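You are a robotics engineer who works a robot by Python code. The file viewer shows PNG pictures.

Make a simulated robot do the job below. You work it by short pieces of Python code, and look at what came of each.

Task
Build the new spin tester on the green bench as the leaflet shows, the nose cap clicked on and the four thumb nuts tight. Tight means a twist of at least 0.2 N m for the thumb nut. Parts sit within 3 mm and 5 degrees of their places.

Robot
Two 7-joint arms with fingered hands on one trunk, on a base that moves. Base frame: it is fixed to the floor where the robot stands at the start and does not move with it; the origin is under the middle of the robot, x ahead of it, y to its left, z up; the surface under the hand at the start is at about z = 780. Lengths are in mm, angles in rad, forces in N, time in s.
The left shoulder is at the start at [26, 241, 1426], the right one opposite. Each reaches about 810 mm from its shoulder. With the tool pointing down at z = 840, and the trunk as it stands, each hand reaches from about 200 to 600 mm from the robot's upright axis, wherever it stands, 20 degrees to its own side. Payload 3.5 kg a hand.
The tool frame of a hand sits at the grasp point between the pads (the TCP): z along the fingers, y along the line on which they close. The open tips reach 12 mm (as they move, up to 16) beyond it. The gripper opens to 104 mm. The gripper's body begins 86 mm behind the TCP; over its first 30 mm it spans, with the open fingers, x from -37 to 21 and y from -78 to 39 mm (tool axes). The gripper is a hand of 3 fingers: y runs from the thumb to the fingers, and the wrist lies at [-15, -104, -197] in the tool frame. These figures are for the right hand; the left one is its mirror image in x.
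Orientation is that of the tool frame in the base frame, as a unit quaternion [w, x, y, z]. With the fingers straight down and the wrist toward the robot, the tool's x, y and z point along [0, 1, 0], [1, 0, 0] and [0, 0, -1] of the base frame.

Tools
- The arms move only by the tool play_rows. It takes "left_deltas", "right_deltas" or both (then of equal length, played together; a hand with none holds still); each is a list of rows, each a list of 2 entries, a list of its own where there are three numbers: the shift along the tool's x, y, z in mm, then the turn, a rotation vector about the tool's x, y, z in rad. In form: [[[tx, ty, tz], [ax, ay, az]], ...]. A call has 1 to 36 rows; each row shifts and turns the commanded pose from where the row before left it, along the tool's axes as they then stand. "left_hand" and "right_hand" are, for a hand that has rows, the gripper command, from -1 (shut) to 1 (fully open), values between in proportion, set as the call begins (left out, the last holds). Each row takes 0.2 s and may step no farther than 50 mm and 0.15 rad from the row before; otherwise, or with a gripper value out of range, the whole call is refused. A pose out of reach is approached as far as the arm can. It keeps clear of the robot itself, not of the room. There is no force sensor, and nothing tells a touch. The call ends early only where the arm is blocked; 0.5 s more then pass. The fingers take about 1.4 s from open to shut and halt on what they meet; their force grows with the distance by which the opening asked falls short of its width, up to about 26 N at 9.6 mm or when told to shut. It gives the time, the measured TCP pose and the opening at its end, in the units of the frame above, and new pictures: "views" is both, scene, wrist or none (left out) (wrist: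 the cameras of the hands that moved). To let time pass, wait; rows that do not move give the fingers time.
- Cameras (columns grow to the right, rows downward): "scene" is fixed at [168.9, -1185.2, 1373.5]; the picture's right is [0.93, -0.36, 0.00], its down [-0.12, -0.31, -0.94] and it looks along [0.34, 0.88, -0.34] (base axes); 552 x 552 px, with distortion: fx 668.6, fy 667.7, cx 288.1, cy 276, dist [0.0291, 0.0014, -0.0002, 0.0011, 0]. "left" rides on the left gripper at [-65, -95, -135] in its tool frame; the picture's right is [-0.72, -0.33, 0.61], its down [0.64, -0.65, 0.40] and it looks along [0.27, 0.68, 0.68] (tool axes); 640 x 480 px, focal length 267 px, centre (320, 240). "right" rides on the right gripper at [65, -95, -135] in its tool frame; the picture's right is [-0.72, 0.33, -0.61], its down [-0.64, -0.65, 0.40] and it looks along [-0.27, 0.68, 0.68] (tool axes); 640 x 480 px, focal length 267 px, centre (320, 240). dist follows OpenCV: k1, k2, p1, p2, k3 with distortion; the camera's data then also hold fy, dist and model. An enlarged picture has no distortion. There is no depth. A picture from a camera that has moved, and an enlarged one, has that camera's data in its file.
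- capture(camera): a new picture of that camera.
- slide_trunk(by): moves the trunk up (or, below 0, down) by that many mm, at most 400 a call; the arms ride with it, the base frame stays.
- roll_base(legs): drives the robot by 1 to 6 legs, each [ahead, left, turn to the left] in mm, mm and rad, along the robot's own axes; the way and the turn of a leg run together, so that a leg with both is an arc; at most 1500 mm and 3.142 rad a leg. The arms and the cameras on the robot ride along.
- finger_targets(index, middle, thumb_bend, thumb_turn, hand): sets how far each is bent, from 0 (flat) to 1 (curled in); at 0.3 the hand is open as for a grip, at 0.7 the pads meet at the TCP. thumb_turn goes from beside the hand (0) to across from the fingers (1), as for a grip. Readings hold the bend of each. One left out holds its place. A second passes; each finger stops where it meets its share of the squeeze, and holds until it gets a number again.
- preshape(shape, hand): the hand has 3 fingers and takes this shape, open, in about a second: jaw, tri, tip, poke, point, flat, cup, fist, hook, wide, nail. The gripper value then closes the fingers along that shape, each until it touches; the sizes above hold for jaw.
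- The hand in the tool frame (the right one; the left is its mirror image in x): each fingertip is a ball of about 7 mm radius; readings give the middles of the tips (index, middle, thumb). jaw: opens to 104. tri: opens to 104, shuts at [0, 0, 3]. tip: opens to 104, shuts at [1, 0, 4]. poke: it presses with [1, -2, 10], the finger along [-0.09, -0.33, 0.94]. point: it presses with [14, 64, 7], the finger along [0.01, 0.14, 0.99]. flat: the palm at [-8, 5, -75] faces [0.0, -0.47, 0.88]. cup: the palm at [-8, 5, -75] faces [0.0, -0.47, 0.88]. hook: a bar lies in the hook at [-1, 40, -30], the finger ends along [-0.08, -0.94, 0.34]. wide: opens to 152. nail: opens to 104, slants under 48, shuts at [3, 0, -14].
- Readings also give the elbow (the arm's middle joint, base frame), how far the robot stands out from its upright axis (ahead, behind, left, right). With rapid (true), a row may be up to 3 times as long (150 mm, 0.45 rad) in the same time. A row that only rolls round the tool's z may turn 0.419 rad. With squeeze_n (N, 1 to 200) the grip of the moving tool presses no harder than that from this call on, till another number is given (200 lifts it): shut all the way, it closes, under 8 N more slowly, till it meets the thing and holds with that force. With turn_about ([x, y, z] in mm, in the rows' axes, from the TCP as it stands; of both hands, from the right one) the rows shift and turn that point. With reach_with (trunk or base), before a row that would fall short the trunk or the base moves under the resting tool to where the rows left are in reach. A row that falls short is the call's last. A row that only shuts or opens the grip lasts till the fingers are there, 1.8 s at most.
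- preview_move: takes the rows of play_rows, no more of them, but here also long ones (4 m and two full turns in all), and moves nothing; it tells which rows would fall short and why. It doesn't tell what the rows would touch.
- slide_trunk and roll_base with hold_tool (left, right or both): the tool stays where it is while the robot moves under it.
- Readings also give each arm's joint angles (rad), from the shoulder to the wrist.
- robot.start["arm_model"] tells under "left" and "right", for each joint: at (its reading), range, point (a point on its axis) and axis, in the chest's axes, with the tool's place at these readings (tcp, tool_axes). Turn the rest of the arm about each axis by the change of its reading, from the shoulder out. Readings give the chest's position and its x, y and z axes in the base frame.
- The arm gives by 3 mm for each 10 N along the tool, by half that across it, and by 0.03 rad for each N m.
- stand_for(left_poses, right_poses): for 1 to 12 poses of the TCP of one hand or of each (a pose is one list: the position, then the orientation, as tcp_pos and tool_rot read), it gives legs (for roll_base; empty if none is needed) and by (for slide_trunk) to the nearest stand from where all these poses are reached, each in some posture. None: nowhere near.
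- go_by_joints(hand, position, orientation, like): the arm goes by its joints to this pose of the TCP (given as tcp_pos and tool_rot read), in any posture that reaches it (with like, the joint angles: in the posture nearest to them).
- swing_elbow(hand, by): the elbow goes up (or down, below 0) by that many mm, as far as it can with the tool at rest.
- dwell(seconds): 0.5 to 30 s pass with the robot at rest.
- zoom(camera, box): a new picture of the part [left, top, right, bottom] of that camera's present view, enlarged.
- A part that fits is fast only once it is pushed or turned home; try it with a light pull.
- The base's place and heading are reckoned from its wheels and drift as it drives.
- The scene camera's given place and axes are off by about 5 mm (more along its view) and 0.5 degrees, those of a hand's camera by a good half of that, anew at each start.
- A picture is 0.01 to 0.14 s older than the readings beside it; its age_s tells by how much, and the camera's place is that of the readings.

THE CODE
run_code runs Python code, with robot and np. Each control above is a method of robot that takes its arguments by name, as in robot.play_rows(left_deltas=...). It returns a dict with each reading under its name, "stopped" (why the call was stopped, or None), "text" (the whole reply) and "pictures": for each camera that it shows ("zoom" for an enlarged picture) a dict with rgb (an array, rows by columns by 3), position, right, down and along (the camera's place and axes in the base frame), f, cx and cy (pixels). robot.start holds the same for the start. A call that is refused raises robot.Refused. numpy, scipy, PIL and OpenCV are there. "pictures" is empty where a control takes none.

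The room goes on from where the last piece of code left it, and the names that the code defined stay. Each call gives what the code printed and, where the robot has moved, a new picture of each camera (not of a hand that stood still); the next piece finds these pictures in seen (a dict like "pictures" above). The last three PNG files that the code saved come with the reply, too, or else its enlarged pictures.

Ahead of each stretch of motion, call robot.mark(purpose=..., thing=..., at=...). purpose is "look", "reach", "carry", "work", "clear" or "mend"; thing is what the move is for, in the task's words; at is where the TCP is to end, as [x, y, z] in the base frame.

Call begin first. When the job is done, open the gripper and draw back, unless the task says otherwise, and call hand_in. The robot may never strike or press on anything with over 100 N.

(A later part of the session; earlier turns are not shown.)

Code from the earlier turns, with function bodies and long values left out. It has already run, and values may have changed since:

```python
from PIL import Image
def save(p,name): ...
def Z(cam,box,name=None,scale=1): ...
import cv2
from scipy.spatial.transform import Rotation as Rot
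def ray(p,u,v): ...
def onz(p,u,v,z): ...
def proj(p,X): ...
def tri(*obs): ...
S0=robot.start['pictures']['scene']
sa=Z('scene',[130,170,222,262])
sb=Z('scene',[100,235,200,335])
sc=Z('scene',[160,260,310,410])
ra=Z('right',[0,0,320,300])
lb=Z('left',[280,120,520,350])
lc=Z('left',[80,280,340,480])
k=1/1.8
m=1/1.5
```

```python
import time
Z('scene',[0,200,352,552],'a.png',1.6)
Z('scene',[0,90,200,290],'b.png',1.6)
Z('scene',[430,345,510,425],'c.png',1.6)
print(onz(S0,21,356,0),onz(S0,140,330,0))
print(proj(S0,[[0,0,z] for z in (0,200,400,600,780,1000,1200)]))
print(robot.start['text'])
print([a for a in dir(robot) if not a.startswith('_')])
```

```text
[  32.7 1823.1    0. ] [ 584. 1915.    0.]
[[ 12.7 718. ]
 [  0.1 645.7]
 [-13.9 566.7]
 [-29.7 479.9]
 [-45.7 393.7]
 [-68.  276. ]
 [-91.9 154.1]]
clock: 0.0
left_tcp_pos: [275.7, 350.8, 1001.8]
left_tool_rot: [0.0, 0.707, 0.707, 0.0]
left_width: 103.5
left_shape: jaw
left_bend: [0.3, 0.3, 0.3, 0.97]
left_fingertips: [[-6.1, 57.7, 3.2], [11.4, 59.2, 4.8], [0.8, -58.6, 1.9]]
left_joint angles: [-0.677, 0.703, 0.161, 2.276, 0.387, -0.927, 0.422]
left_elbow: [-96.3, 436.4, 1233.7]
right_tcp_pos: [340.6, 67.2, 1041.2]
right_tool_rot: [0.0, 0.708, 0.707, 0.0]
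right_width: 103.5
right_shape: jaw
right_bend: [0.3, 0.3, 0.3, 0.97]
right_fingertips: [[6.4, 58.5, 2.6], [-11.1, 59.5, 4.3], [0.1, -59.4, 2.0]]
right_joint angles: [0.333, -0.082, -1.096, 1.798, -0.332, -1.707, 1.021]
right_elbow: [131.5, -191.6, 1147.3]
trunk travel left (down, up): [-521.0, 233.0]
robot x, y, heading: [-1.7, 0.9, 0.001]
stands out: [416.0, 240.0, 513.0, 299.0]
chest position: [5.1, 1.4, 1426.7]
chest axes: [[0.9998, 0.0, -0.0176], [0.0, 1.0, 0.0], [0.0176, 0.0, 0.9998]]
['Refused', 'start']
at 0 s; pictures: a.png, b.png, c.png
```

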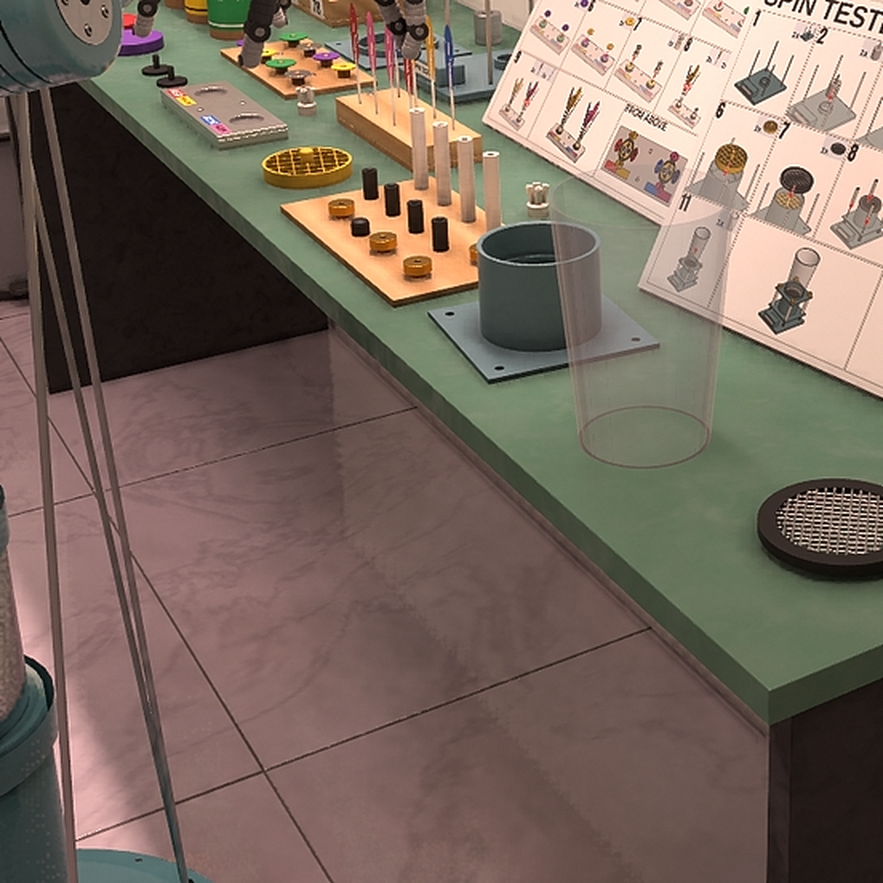

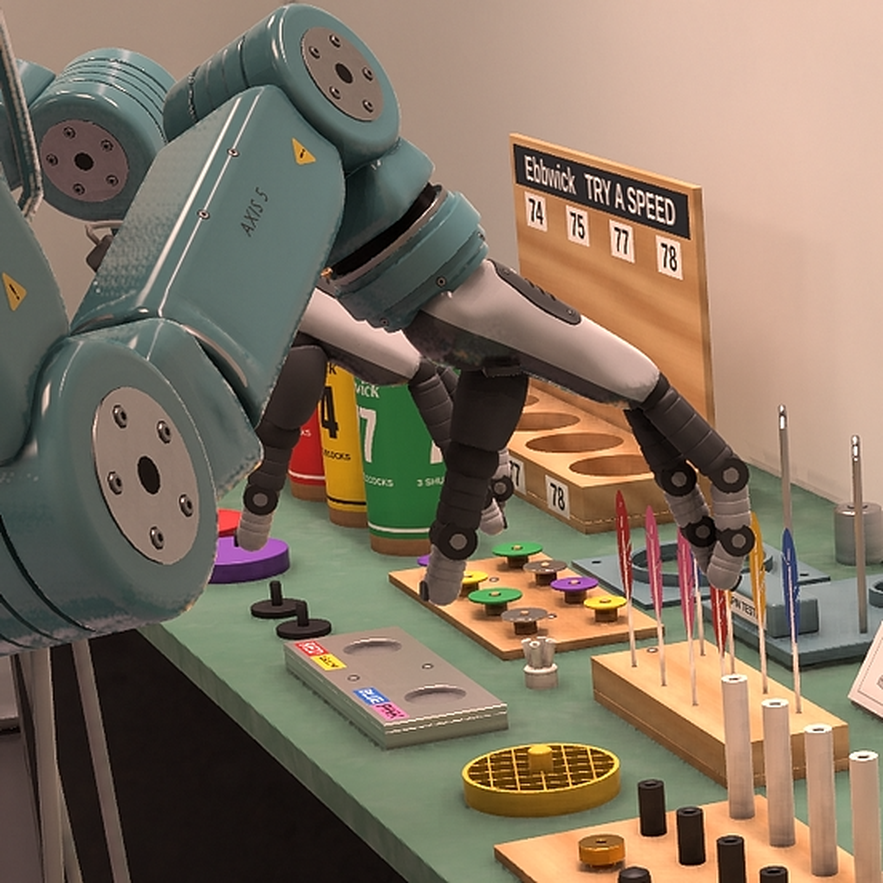

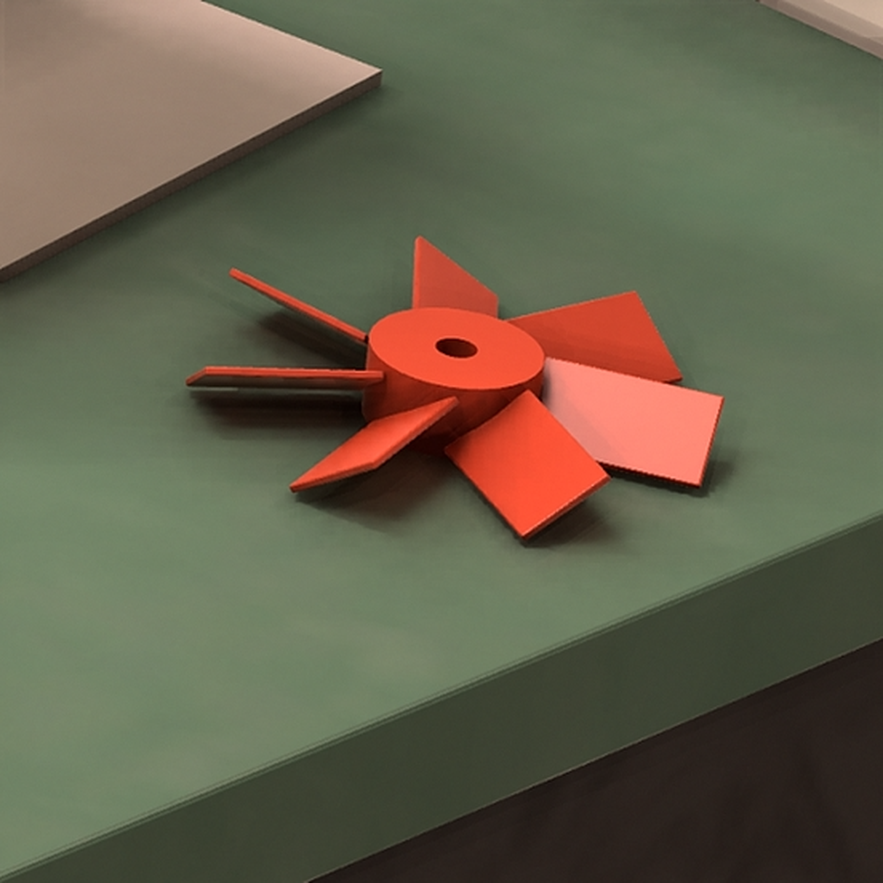

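```python
def Rdown(yaw,tx=0,ty=0):
    # tool down, fingers' y axis along heading yaw; then tilt about tool x, tool y
    R=np.array([[0,1,0],[1,0,0],[0,0,-1.]]).T
    return Rot.from_euler('z',yaw).as_matrix()@R@Rot.from_rotvec([tx,ty,0]).as_matrix()
def q_of(R):
    q=Rot.from_matrix(R).as_quat(); return [float(q[3]),float(q[0]),float(q[1]),float(q[2])]
def R_of(q): return Rot.from_quat([q[1],q[2],q[3],q[0]]).as_matrix()
for x in (550,600,650,700,750,800,900):
    r=robot.stand_for(right_poses=[[x,-240,790]+q_of(Rdown(0))])
    print(x,r['text'].replace('\n',' | ')[:300])
r=robot.preview_move(right_deltas=[[[-300,400,250],[0,0,0]]]); print(r['text'])
```

```text
550 legs: [] | by: -200.0
600 legs: [] | by: -300.0
650 legs: [] | by: -400.0
700 legs: [] | by: -400.0
750 legs: [[75.0, 0.0, 0.0]] | by: -400.0
800 legs: [[75.0, 0.0, 0.0]] | by: -500.0
900 legs: [[150.0, 0.0, 0.0], [0.0, 0.0, 0.262]] | by: -400.0
right hand would fall short: row 1 (row 1: the arm is stretched; short by 210.0 mm and 0.0 rad; the last pose is in reach with the trunk moved by -350.0 mm; with reach_with the robot looks for a place from which the rows are in reach)
right fingertips at the last pose, as now bent (base frame): [[798.0, -226.0, 788.0], [799.0, -243.0, 787.0], [681.0, -232.0, 789.0]]
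at 0 s; pictures: scene
```

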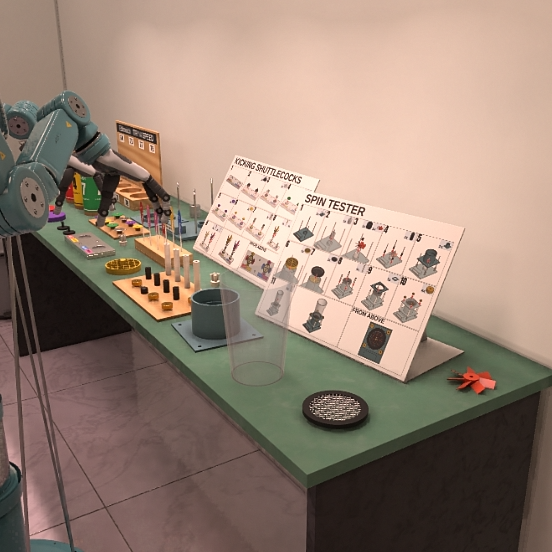

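```python
import pickle, os
def hi(cam,s=4,box=None):
    """mosaic of zooms as one pinhole picture (pixel-edge coordinates)"""
    W,H=(552,552) if cam=='scene' else (640,480)
    tw,th=W/s,H/s
    if box is None: box=[0,0,W,H]
    nx=int(np.ceil((box[2]-box[0])/tw-1e-6));ny=int(np.ceil((box[3]-box[1])/th-1e-6))
    x0=min(max(0,box[0]),W-nx*tw);y0=min(max(0,box[1]),H-ny*th)
    img=np.zeros((ny*H,nx*W,3),np.uint8);P=None
    for j in range(ny):
        for i in range(nx):
            p=robot.zoom(camera=cam,box=[x0+i*tw,y0+j*th,x0+(i+1)*tw,y0+(j+1)*th])['pictures']['zoom']
            if P is None: P={k:v for k,v in p.items() if k!='rgb'}
            dx=p['cx']+i*W-P['cx'];dy=p['cy']+j*H-P['cy']
            t=np.asarray(p['rgb'])
            if abs(dx)>0.15 or abs(dy)>0.15 or abs(p['f']-P['f'])>0.3:
                a=P['f']/p['f']
                M=np.array([[a,0,P['cx']-i*W-a*p['cx']+0.5*a-0.5],[0,a,P['cy']-j*H-a*p['cy']+0.5*a-0.5]])
                t=cv2.warpAffine(t,M,(W,H),borderMode=cv2.BORDER_REPLICATE)
            img[j*H:(j+1)*H,i*W:(i+1)*W]=t
    P['rgb']=img;P['cam']=cam
    return P
t=time.time()
PIC={}
PIC['R0']=hi('right',4);print(time.time()-t)
PIC['L0']=hi('left',4)
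PIC['S0']=hi('scene',6,[0,90,552,500]);print(time.time()-t)
for k_,p in PIC.items(): print(k_,p['rgb'].shape,{k:v for k,v in p.items() if k!='rgb'})
def show(p,box=None,name='a.png',w=1000,pts=None,grid=True):
    im=p['rgb']
    if box is None: box=[0,0,im.shape[1],im.shape[0]]
    x0,y0,x1,y1=[int(round(b)) for b in box]
    s=w/max(x1-x0,y1-y0)
    M=np.array([[s,0,-x0*s+0.5*s-0.5],[0,s,-y0*s+0.5*s-0.5]])
    src=im if s>0.7 else cv2.GaussianBlur(im,(0,0),0.4/s)
    c=cv2.warpAffine(src,M,(int((x1-x0)*s),int((y1-y0)*s)),flags=cv2.INTER_CUBIC)
    if grid:
        st=[g for g in (10,20,50,100,200,500) if g*s>=70][0]
        for x in range(-(-x0//st)*st,x1,st):
            cv2.line(c,(int((x-x0)*s),0),(int((x-x0)*s),8),(255,255,0),1);cv2.putText(c,str(x),(int((x-x0)*s)+2,20),0,0.4,(255,255,0),1,cv2.LINE_AA)
        for y in range(-(-y0//st)*st,y1,st):
            cv2.line(c,(0,int((y-y0)*s)),(8,int((y-y0)*s)),(255,255,0),1);cv2.putText(c,str(y),(10,int((y-y0)*s)+4),0,0.4,(255,255,0),1,cv2.LINE_AA)
    if pts is not None:
        for P_ in (pts if isinstance(pts,list) else [pts]):
            for q in np.atleast_2d(P_):
                if np.all(np.isfinite(q)) and np.all(np.abs(q)<2e4):
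                    cv2.circle(c,(int(((q[0]-x0)*s-.5)*16),int(((q[1]-y0)*s-.5)*16)),20,(0,255,255),-1,cv2.LINE_AA,4)
    if name: Image.fromarray(c).save(name); print(name,'origin',x0,y0,'scale',round(s,4))
    return c
show(PIC['S0'],None,'a.png',1500)
```

```text
20.675503253936768
91.13079452514648
R0 (1920, 2560, 3) {'position': array([ 243.1,  131.9, 1175.6]), 'right': array([ 0.3, -0.7,  0.6]), 'down': array([-0.7, -0.6, -0.4]), 'along': array([ 0.7, -0.3, -0.7]), 'f': 1066.8, 'cx': 1280.0, 'cy': 960.0, 'age_s': 0.114, 'cam': 'right'}
L0 (1920, 2560, 3) {'position': array([ 178.9,  284.9, 1137. ]), 'right': array([-0.3, -0.7, -0.6]), 'down': array([-0.7,  0.6, -0.4]), 'along': array([ 0.7,  0.3, -0.7]), 'f': 1066.8, 'cx': 1280.0, 'cy': 960.0, 'age_s': 0.12, 'cam': 'left'}
S0 (2760, 3312, 3) {'position': array([  168.9, -1185.2,  1373.5]), 'right': array([ 0.9, -0.4,  0. ]), 'down': array([-0.1, -0.3, -0.9]), 'along': array([ 0.3,  0.9, -0.3]), 'f': 4019.7, 'cx': 1725.5, 'cy': 1115.0, 'age_s': 0.105, 'cam': 'scene'}
a.png origin 0 0 scale 0.4529
at 0 s; pictures: a.png
```

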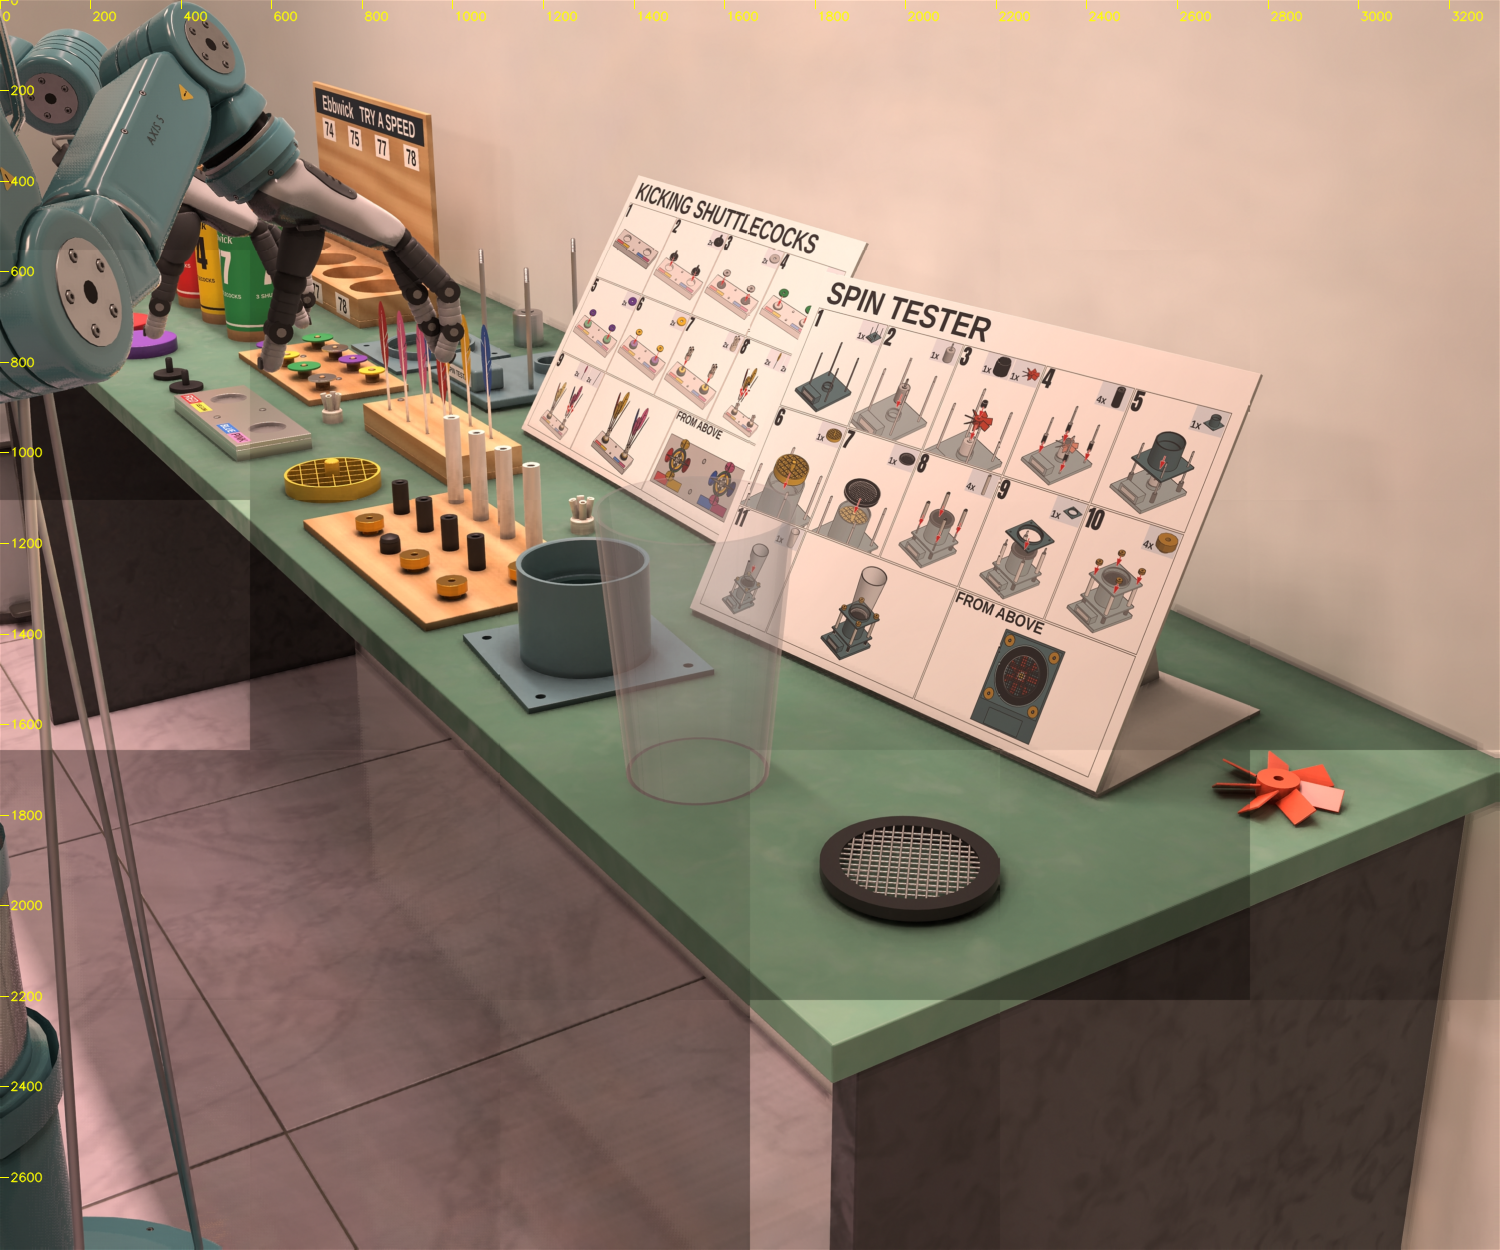

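```python
np.set_printoptions(precision=2,suppress=True,linewidth=160)
show(PIC['R0'],[0,0,2000,1700],'a.png',1400)
show(PIC['L0'],[900,0,2560,1700],'b.png',1400)
show(PIC['S0'],[600,700,1700,1650],'c.png',1400)
```

```text
a.png origin 0 0 scale 0.7
b.png origin 900 0 scale 0.8235
c.png origin 600 700 scale 1.2727
at 0 s; pictures: a.png, b.png, c.png
```

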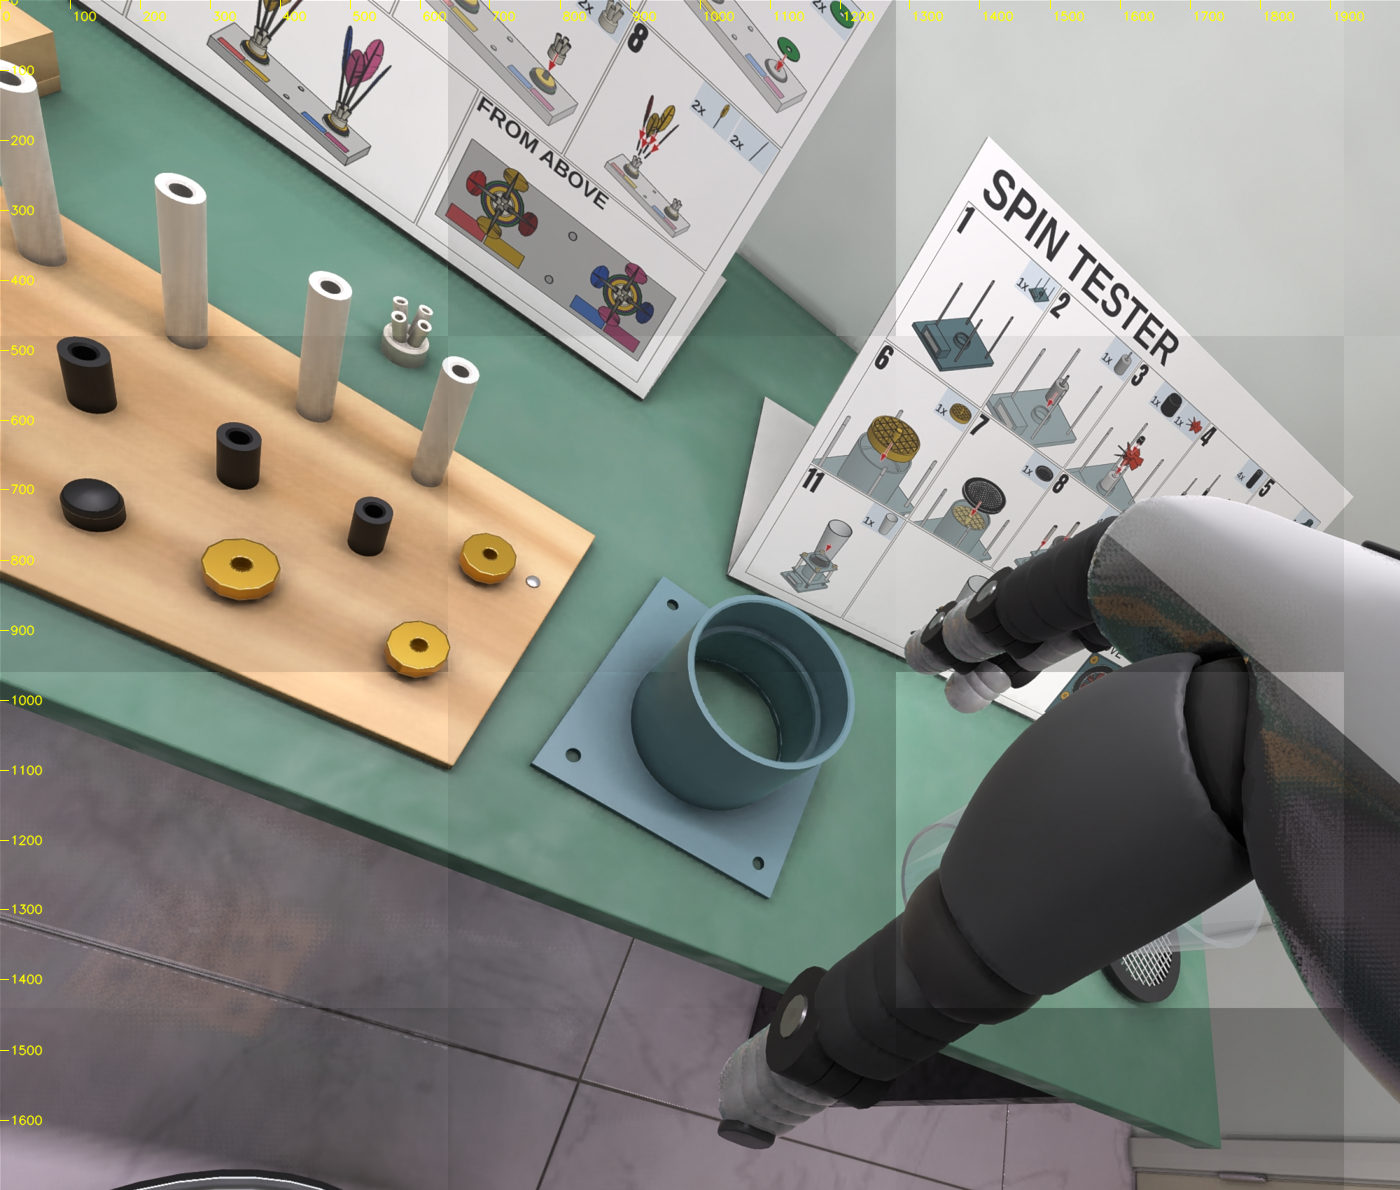

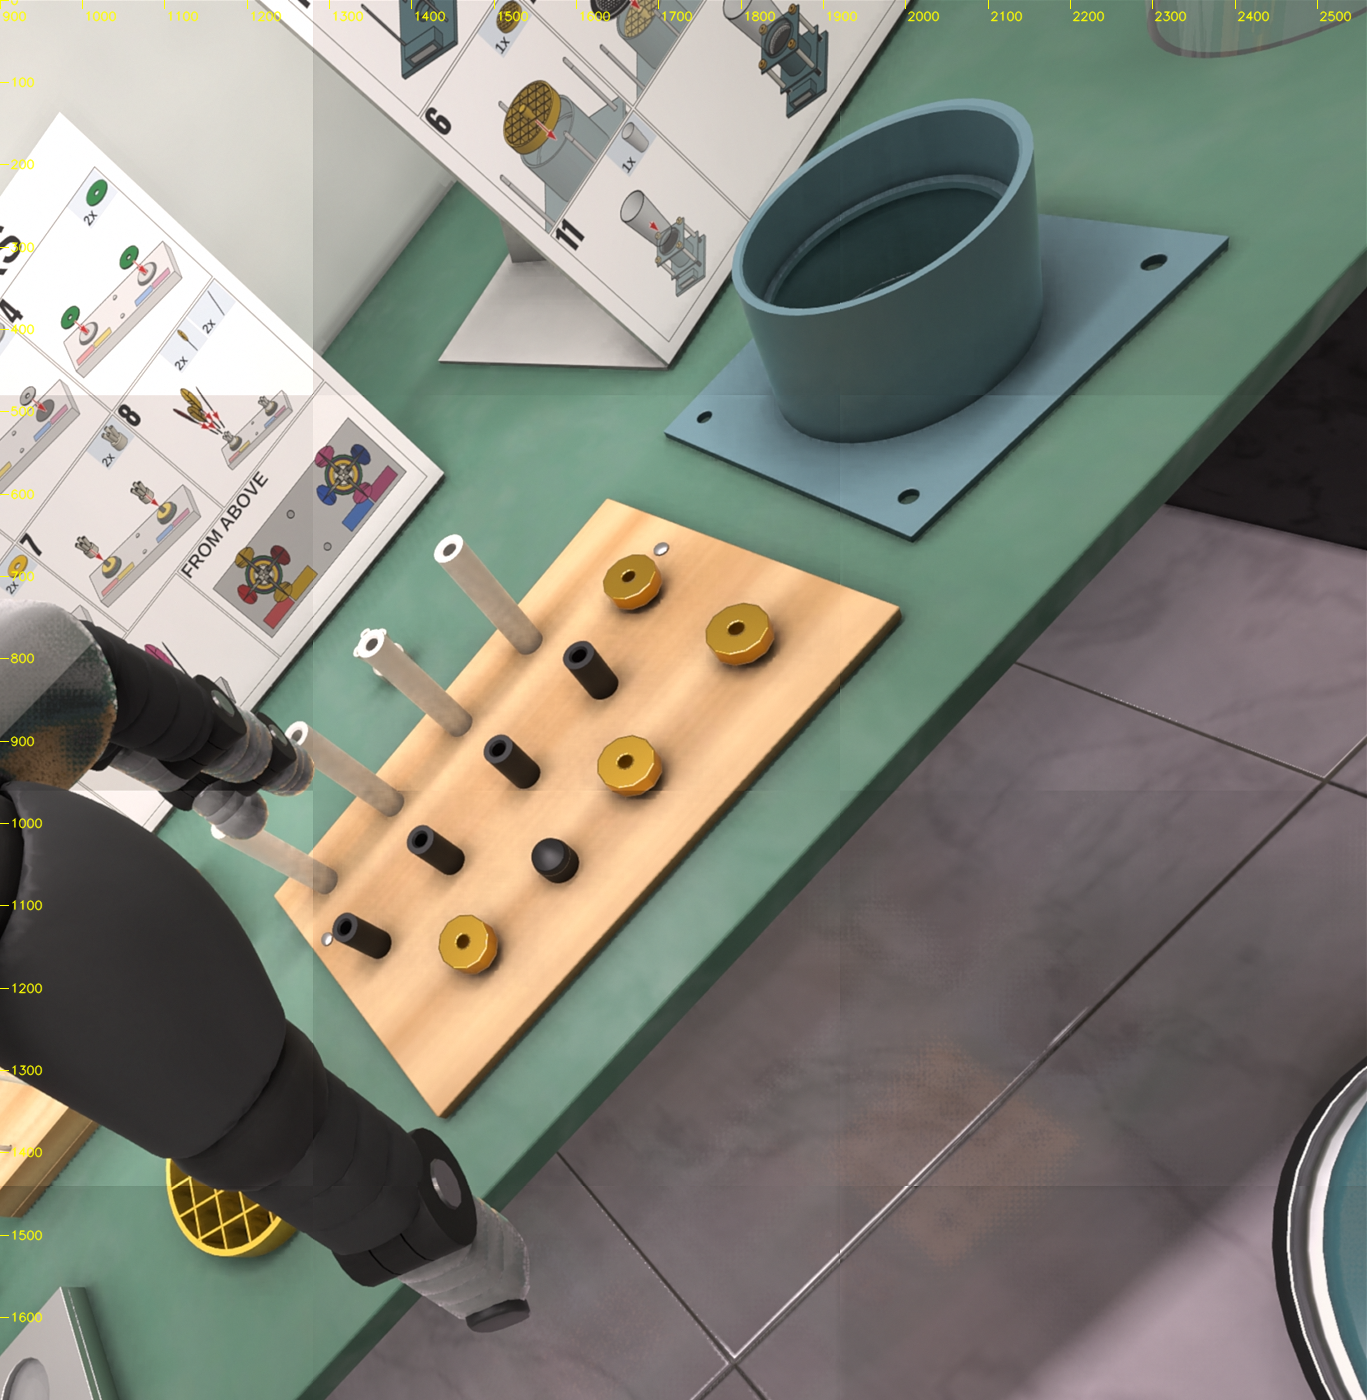

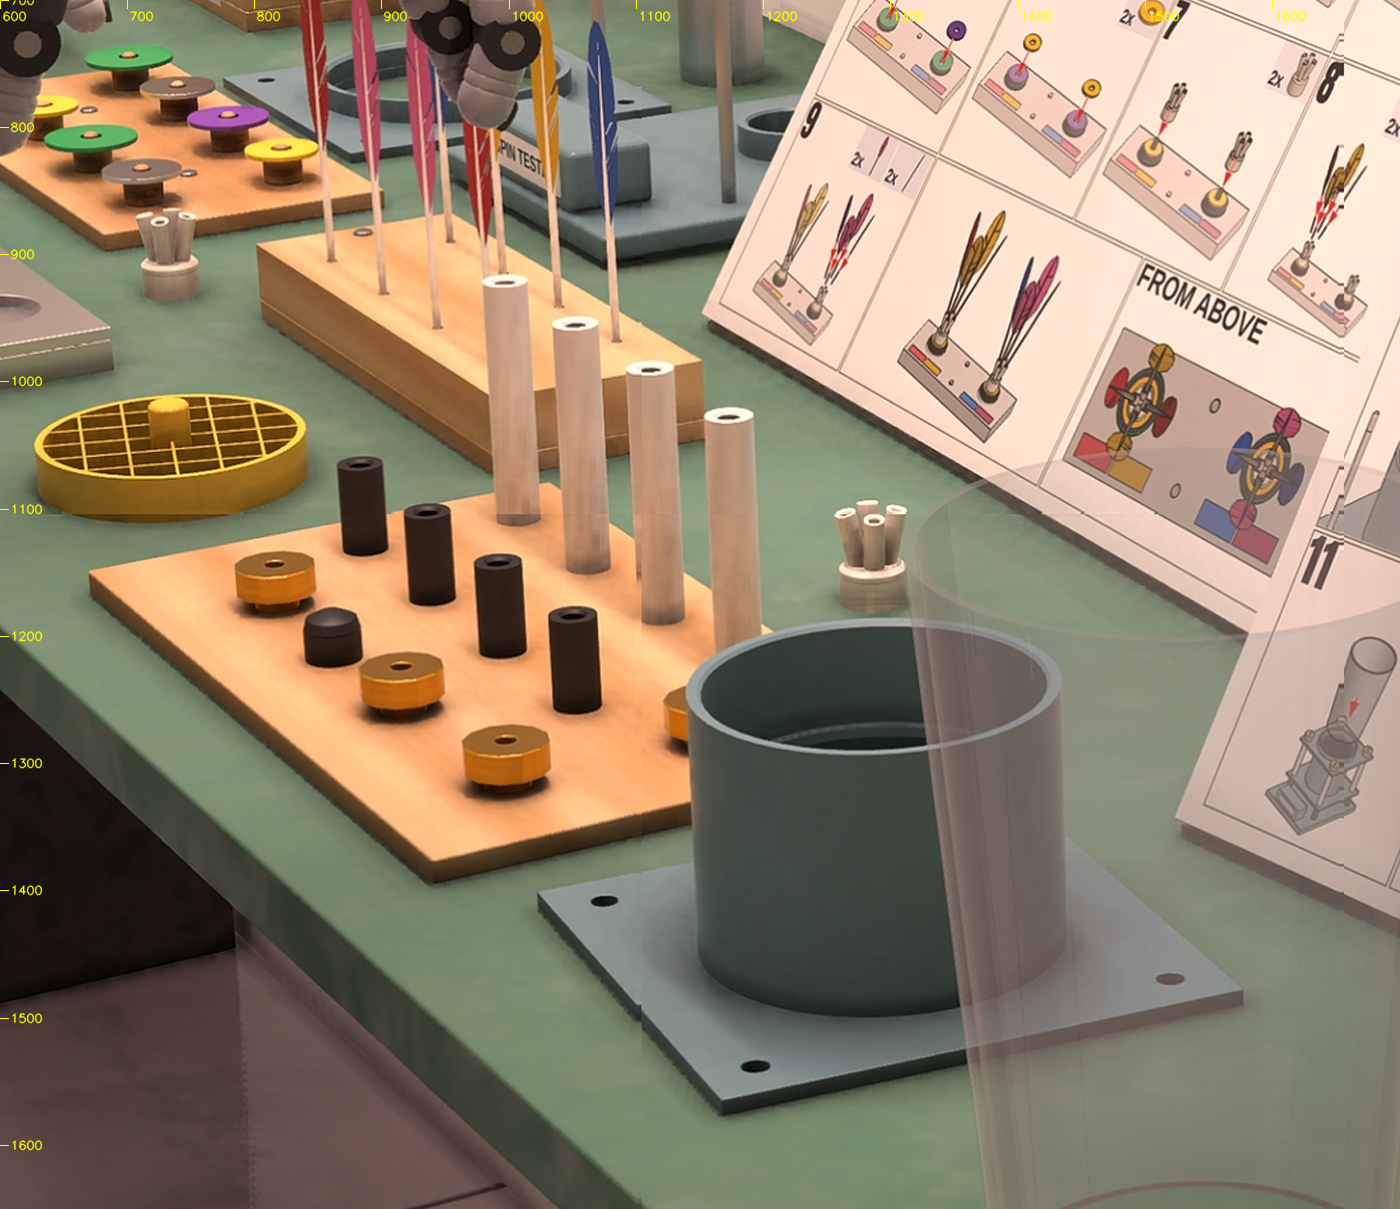

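```python
from scipy.optimize import least_squares
OBS=[]  # (pic, name, u, v, sigma)
def add(pic,o,s,sig=1.5,**kw):
    for n,(u,v) in kw.items():
        OBS[:]=[q for q in OBS if not(q[0]==pic and q[1]==n)]
        OBS.append((pic,n,o[0]+(u+.5)/s,o[1]+(v+.5)/s,sig))
add('R0',(0,0),.7,nutA=(418,645),nutB=(241,565),nutD=(490,554),w4=(460,371),w3=(330,287),w2=(181,191),b4=(373,508),b3=(239,436),b2=(84,352),bdFR=(452,766),bdBR=(594,537),dFL=(573,754),dBL=(672,605),dFR=(758,863),scr1=(533,581),lTR=(1353,496),lBL=(728,574),tabC=(1221,1147),tile1=(580,1081),kBR=(643,397),lfoot=(765,398))
add('L0',(900,0),.8235,nutA=(736,628),nutB=(625,762),nutC=(462,941),nutD=(628,576),w4=(449,548),w3=(372,643),w2=(298,734),b4=(578,655),b3=(497,748),b2=(420,839),b1=(345,928),bdFR=(900,608),bdBR=(607,499),bdFL=(441,1115),bdBL=(275,896),dFL=(908,496),dBL=(704,417),dFR=(1153,262),scr1=(661,549),lBL=(668,364),kBR=(443,473),kTR=(59,113),lfoot=(439,360),tile1=(1327,781))
add('S0',(600,700),1.2727,nutA=(506,740),nutB=(401,666),nutC=(274,564),w4=(729,416),w3=(650,370),w2=(576,324),w1=(505,283),b4=(573,616),b3=(498,563),b2=(428,513),b1=(360,465),bdFR=(432,861),bdFL=(90,572),bdBL=(553,483),dFL=(604,901),dFR=(755,1066),dBR=(1170,979),lBL=(1175,820))
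add('S0',(0,0),.4529,3,lTR=(1262,375),kTR=(867,242),tabC=(832,1046),tile1=(286,1130))
for k_ in ('R0','L0'): PIC[k_]['stand']=0
CAL={c:np.zeros(6) for c in ('scene','left','right')}
STAND={0:np.zeros(5)}; STANDC={0:np.zeros(2)}   # true = Rz(yaw)(rep-c)+c+d
PTS={}
LEVEL=[['nutA','nutB','nutC','nutD'],['w1','w2','w3','w4'],['b1','b2','b3','b4'],['bdFR','bdFL','bdBL','bdBR'],['dFL','dFR','dBL','dBR']]
FIXZ={'tile1':0.0}
def camRT(p,cal=None,stand=None,world=True):
    cal=CAL if cal is None else cal; stand=STAND if stand is None else stand
    R=np.stack([p['right'],p['down'],p['along']],1); t=np.array(p['position'],float)
    d=cal[p['cam']]; t=t+R@d[:3]; R=R@Rot.from_rotvec(d[3:]).as_matrix()
    if p['cam']!='scene' and world:
        s=stand[p['stand']];c=np.r_[STANDC[p['stand']],0];Rz=Rot.from_euler('z',s[2]).as_matrix()
        t=Rz@(t-c)+c+np.r_[s[:2],0];R=Rz@R
    return R,t
def C(p,world=True):
    if isinstance(p,str): p=PIC[p]
    R,t=camRT(p,world=world);q=dict(p);q.update(position=t,right=R[:,0],down=R[:,1],along=R[:,2]);return q
def BA(verbose=True):
    cnt={}
    for o in OBS: cnt.setdefault(o[1],[]).append(o)
    lev={n:i for i,g in enumerate(LEVEL) for n in g}
    names=[n for n in cnt if len(cnt[n])>1 or n in lev or n in FIXZ]
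    for n in names:
        if n not in PTS: PTS[n]=tri(*[(C(o[0]),o[2],o[3]) for o in cnt[n]])[0] if len(cnt[n])>1 else onz(C(cnt[n][0][0]),cnt[n][0][2],cnt[n][0][3],800)
    cams=list(CAL);sts=[s for s in STAND if s!=0];ob=[o for o in OBS if o[1] in names]
    pics=sorted({o[0] for o in ob});wp=[p for p in pics if PIC[p]['cam']!='scene']
    idx={n:i for i,n in enumerate(names)}
    per={p:([idx[o[1]] for o in ob if o[0]==p],np.array([o[2:] for o in ob if o[0]==p])) for p in pics}
    x0=np.r_[np.concatenate([CAL[c] for c in cams]),np.concatenate([STAND[s][:3] for s in sts]+[[]]),np.zeros(6*len(wp)),np.concatenate([PTS[n] for n in names])]
    def un(x):
        cal={c:x[6*i:6*i+6] for i,c in enumerate(cams)};st={0:np.zeros(3)};k=18
        for s in sts: st[s]=x[k:k+3];k+=3
        nz=x[k:k+6*len(wp)].reshape(-1,6);k+=6*len(wp)
        return cal,st,nz,x[k:].reshape(-1,3)
    def f(x,det=False):
        cal,st,nz,X=un(x);r=[];D={}
        for p in pics:
            P=PIC[p];R,t=camRT(P,cal,st)
            if p in wp:
                e=nz[wp.index(p)];t=t+e[:3];R=Rot.from_rotvec(e[3:]).as_matrix()@R
            ii,m=per[p];Y=(X[ii]-t)@R
            e=Y[:,:2]/Y[:,2:]*P['f']+[P['cx'],P['cy']]-m[:,:2];D[p]=e
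            r.append((e/m[:,2:]).ravel())
        if det: return D
        for c in cams: r.append(cal[c]/(np.array([4,4,7,.006,.006,.006]) if c=='scene' else np.array([2,2,2,.004,.004,.004])))
        for s in sts: r.append(st[s]/[30,30,.03])
        r.append((nz/NZ).ravel())
        for g in LEVEL:
            z=np.array([X[idx[n],2] for n in g if n in idx])
            if len(z)>1:r.append((z-z.mean())/0.15)
        for n,z in FIXZ.items():
            if n in idx:r.append([(X[idx[n],2]-z)/1])
        return np.concatenate(r)
    s=least_squares(f,x0,x_scale='jac',loss='soft_l1',f_scale=1.5)
    cal,st,nz,X=un(s.x);CAL.update(cal);STAND.update(st)
    for n in names:PTS[n]=X[idx[n]]
    if verbose:
        for c in cams:print(c,CAL[c][:3],np.degrees(CAL[c][3:]))
        for k in sts:print('stand',k,STAND[k][:2],np.degrees(STAND[k][2]).round(2))
        D=f(s.x,True)
        for p in pics:
            e=np.linalg.norm(D[p],axis=1);ns=[o[1] for o in ob if o[0]==p]
            print(p,'rms',np.sqrt((e**2).mean()).round(1),[(ns[i],D[p][i].round(1).tolist()) for i in np.argsort(-e)[:3] if e[i]>3], ('nz',nz[wp.index(p)][:3].round(2).tolist(),np.degrees(nz[wp.index(p)][3:]).round(2).tolist()) if p in wp else '')
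NZ=np.array([.3,.3,.3,.001,.001,.001])
BA()
for n,X in PTS.items():print(n,X)
```

```text
scene [ 216.14  149.34 -737.64] [-0.07  0.47 -0.35]
left [-25.57  81.18   0.57] [-0.19  0.03  0.21]
right [-0.03 10.36  3.55] [-0.18  0.09  0.32]
L0 rms 0.8 [] ('nz', [-0.01, 0.1, 0.01], [0.01, 0.01, -0.0])
R0 rms 26.0 [('tile1', [-119.3, -1.5])] ('nz', [-0.01, -0.06, -0.06], [0.0, -0.0, -0.02])
S0 rms 66.2 [('tile1', [310.1, 12.1])] 
nutA [515.82 241.15 583.57]
nutB [488.36 352.21 583.56]
nutD [615.94 259.86 583.56]
w4 [651.79 344.29 693.87]
w3 [633.4  429.98 693.86]
w2 [615.25 515.26 693.87]
b4 [568.36 327.9  607.85]
b3 [550.38 413.54 607.84]
b2 [532.07 499.38 607.83]
bdFR [465.53 166.11 560.19]
bdBR [717.73 219.89 560.17]
dFL [529.63 104.56 557.35]
dBL [716.07 124.81 557.35]
dFR [549.61 -82.51 557.35]
scr1 [634.82 225.49 561.72]
lTR [1252.15 -428.84  966.15]
lBL [795.65 102.42 557.5 ]
tabC [ 613.71 -795.85  548.88]
tile1 [382.52 -99.72   1.13]
kBR [915.25 294.88 555.92]
lfoot [1081.76  209.    549.22]
nutC [456.14 517.96 583.56]
b1 [513.06 585.81 607.82]
bdFL [373.38 601.36 560.16]
bdBL [627.14 657.18 560.15]
kTR [1142.79  341.61  965.82]
w1 [596.44 598.18 693.86]
dBR [737.46 -61.16 557.35]
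at 0 s; pictures: none, as the robot has not moved
```

```python
OBS[:]=[o for o in OBS if not(o[0]=='S0' and o[1]=='tile1')]
PTS.clear()
for c in CAL: CAL[c]=np.zeros(6)
BA()
for n,X in PTS.items():print(n,X)
print(np.linalg.norm(PTS['dFL']-PTS['dFR']),np.linalg.norm(PTS['dFL']-PTS['dBL']),np.linalg.norm(PTS['dBR']-PTS['dFR']),np.linalg.norm(PTS['w1']-PTS['w4'])/3)
```

```text
scene [-0.44  2.81 -2.04] [-0.09  0.04 -0.35]
left [-0.05 -1.37 -3.82] [-0.04  0.07 -0.07]
right [-2.47 -1.17  1.53] [-0.    0.01  0.07]
L0 rms 0.7 [] ('nz', [-0.02, -0.03, 0.05], [-0.0, 0.0, 0.0])
R0 rms 0.7 [] ('nz', [0.02, 0.04, -0.04], [0.0, -0.0, -0.0])
S0 rms 0.7 [] 
nutA [419.61 209.05 802.16]
nutB [401.77 279.32 802.14]
nutD [483.   221.13 802.15]
w4 [505.53 274.96 871.88]
w3 [493.48 329.2  871.86]
w2 [481.58 383.14 871.89]
b4 [452.54 264.16 817.63]
b3 [440.75 318.3  817.63]
b2 [428.79 372.55 817.62]
bdFR [387.95 161.34 787.58]
bdBR [547.52 195.98 787.58]
dFL [428.92 122.4  785.47]
dBL [547.15 135.6  785.47]
dFR [442.27   3.49 785.48]
scr1 [495.14 199.35 788.28]
lTR [ 889.56 -213.78 1044.67]
lBL [597.53 121.53 785.67]
tabC [ 485.76 -449.26  780.42]
tile1 [ 434.91 -187.14    0.02]
kBR [670.48 243.77 786.6 ]
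lfoot [774.02 189.99 783.84]
nutC [380.73 384.16 802.15]
b1 [416.41 426.99 817.62]
bdFL [328.06 436.35 787.59]
bdBL [488.23 471.98 787.57]
kTR [ 817.15  274.59 1044.51]
w1 [469.51 436.51 871.88]
dBR [561.24  17.45 785.47]
119.66230789369803 118.95452562323437 119.78578659380186 55.173587072188305
at 0 s; pictures: none, as the robot has not moved
```

```python
PIC['Sfan']=hi('scene',6,[425,338,517,430]);PIC['Sscr']=hi('scene',6,[290,362,382,454]);PIC['Sbase']=hi('scene',6,[130,165,222,257])
show(PIC['Sfan'],[80,130,460,420],'a.png',1140)
show(PIC['Sscr'],[40,130,510,440],'b.png',1140)
show(PIC['Sbase'],None,'c.png',1104)
```

```text
a.png origin 80 130 scale 3.0
b.png origin 40 130 scale 2.4255
c.png origin 0 0 scale 2.0
at 0 s; pictures: a.png, b.png, c.png
```

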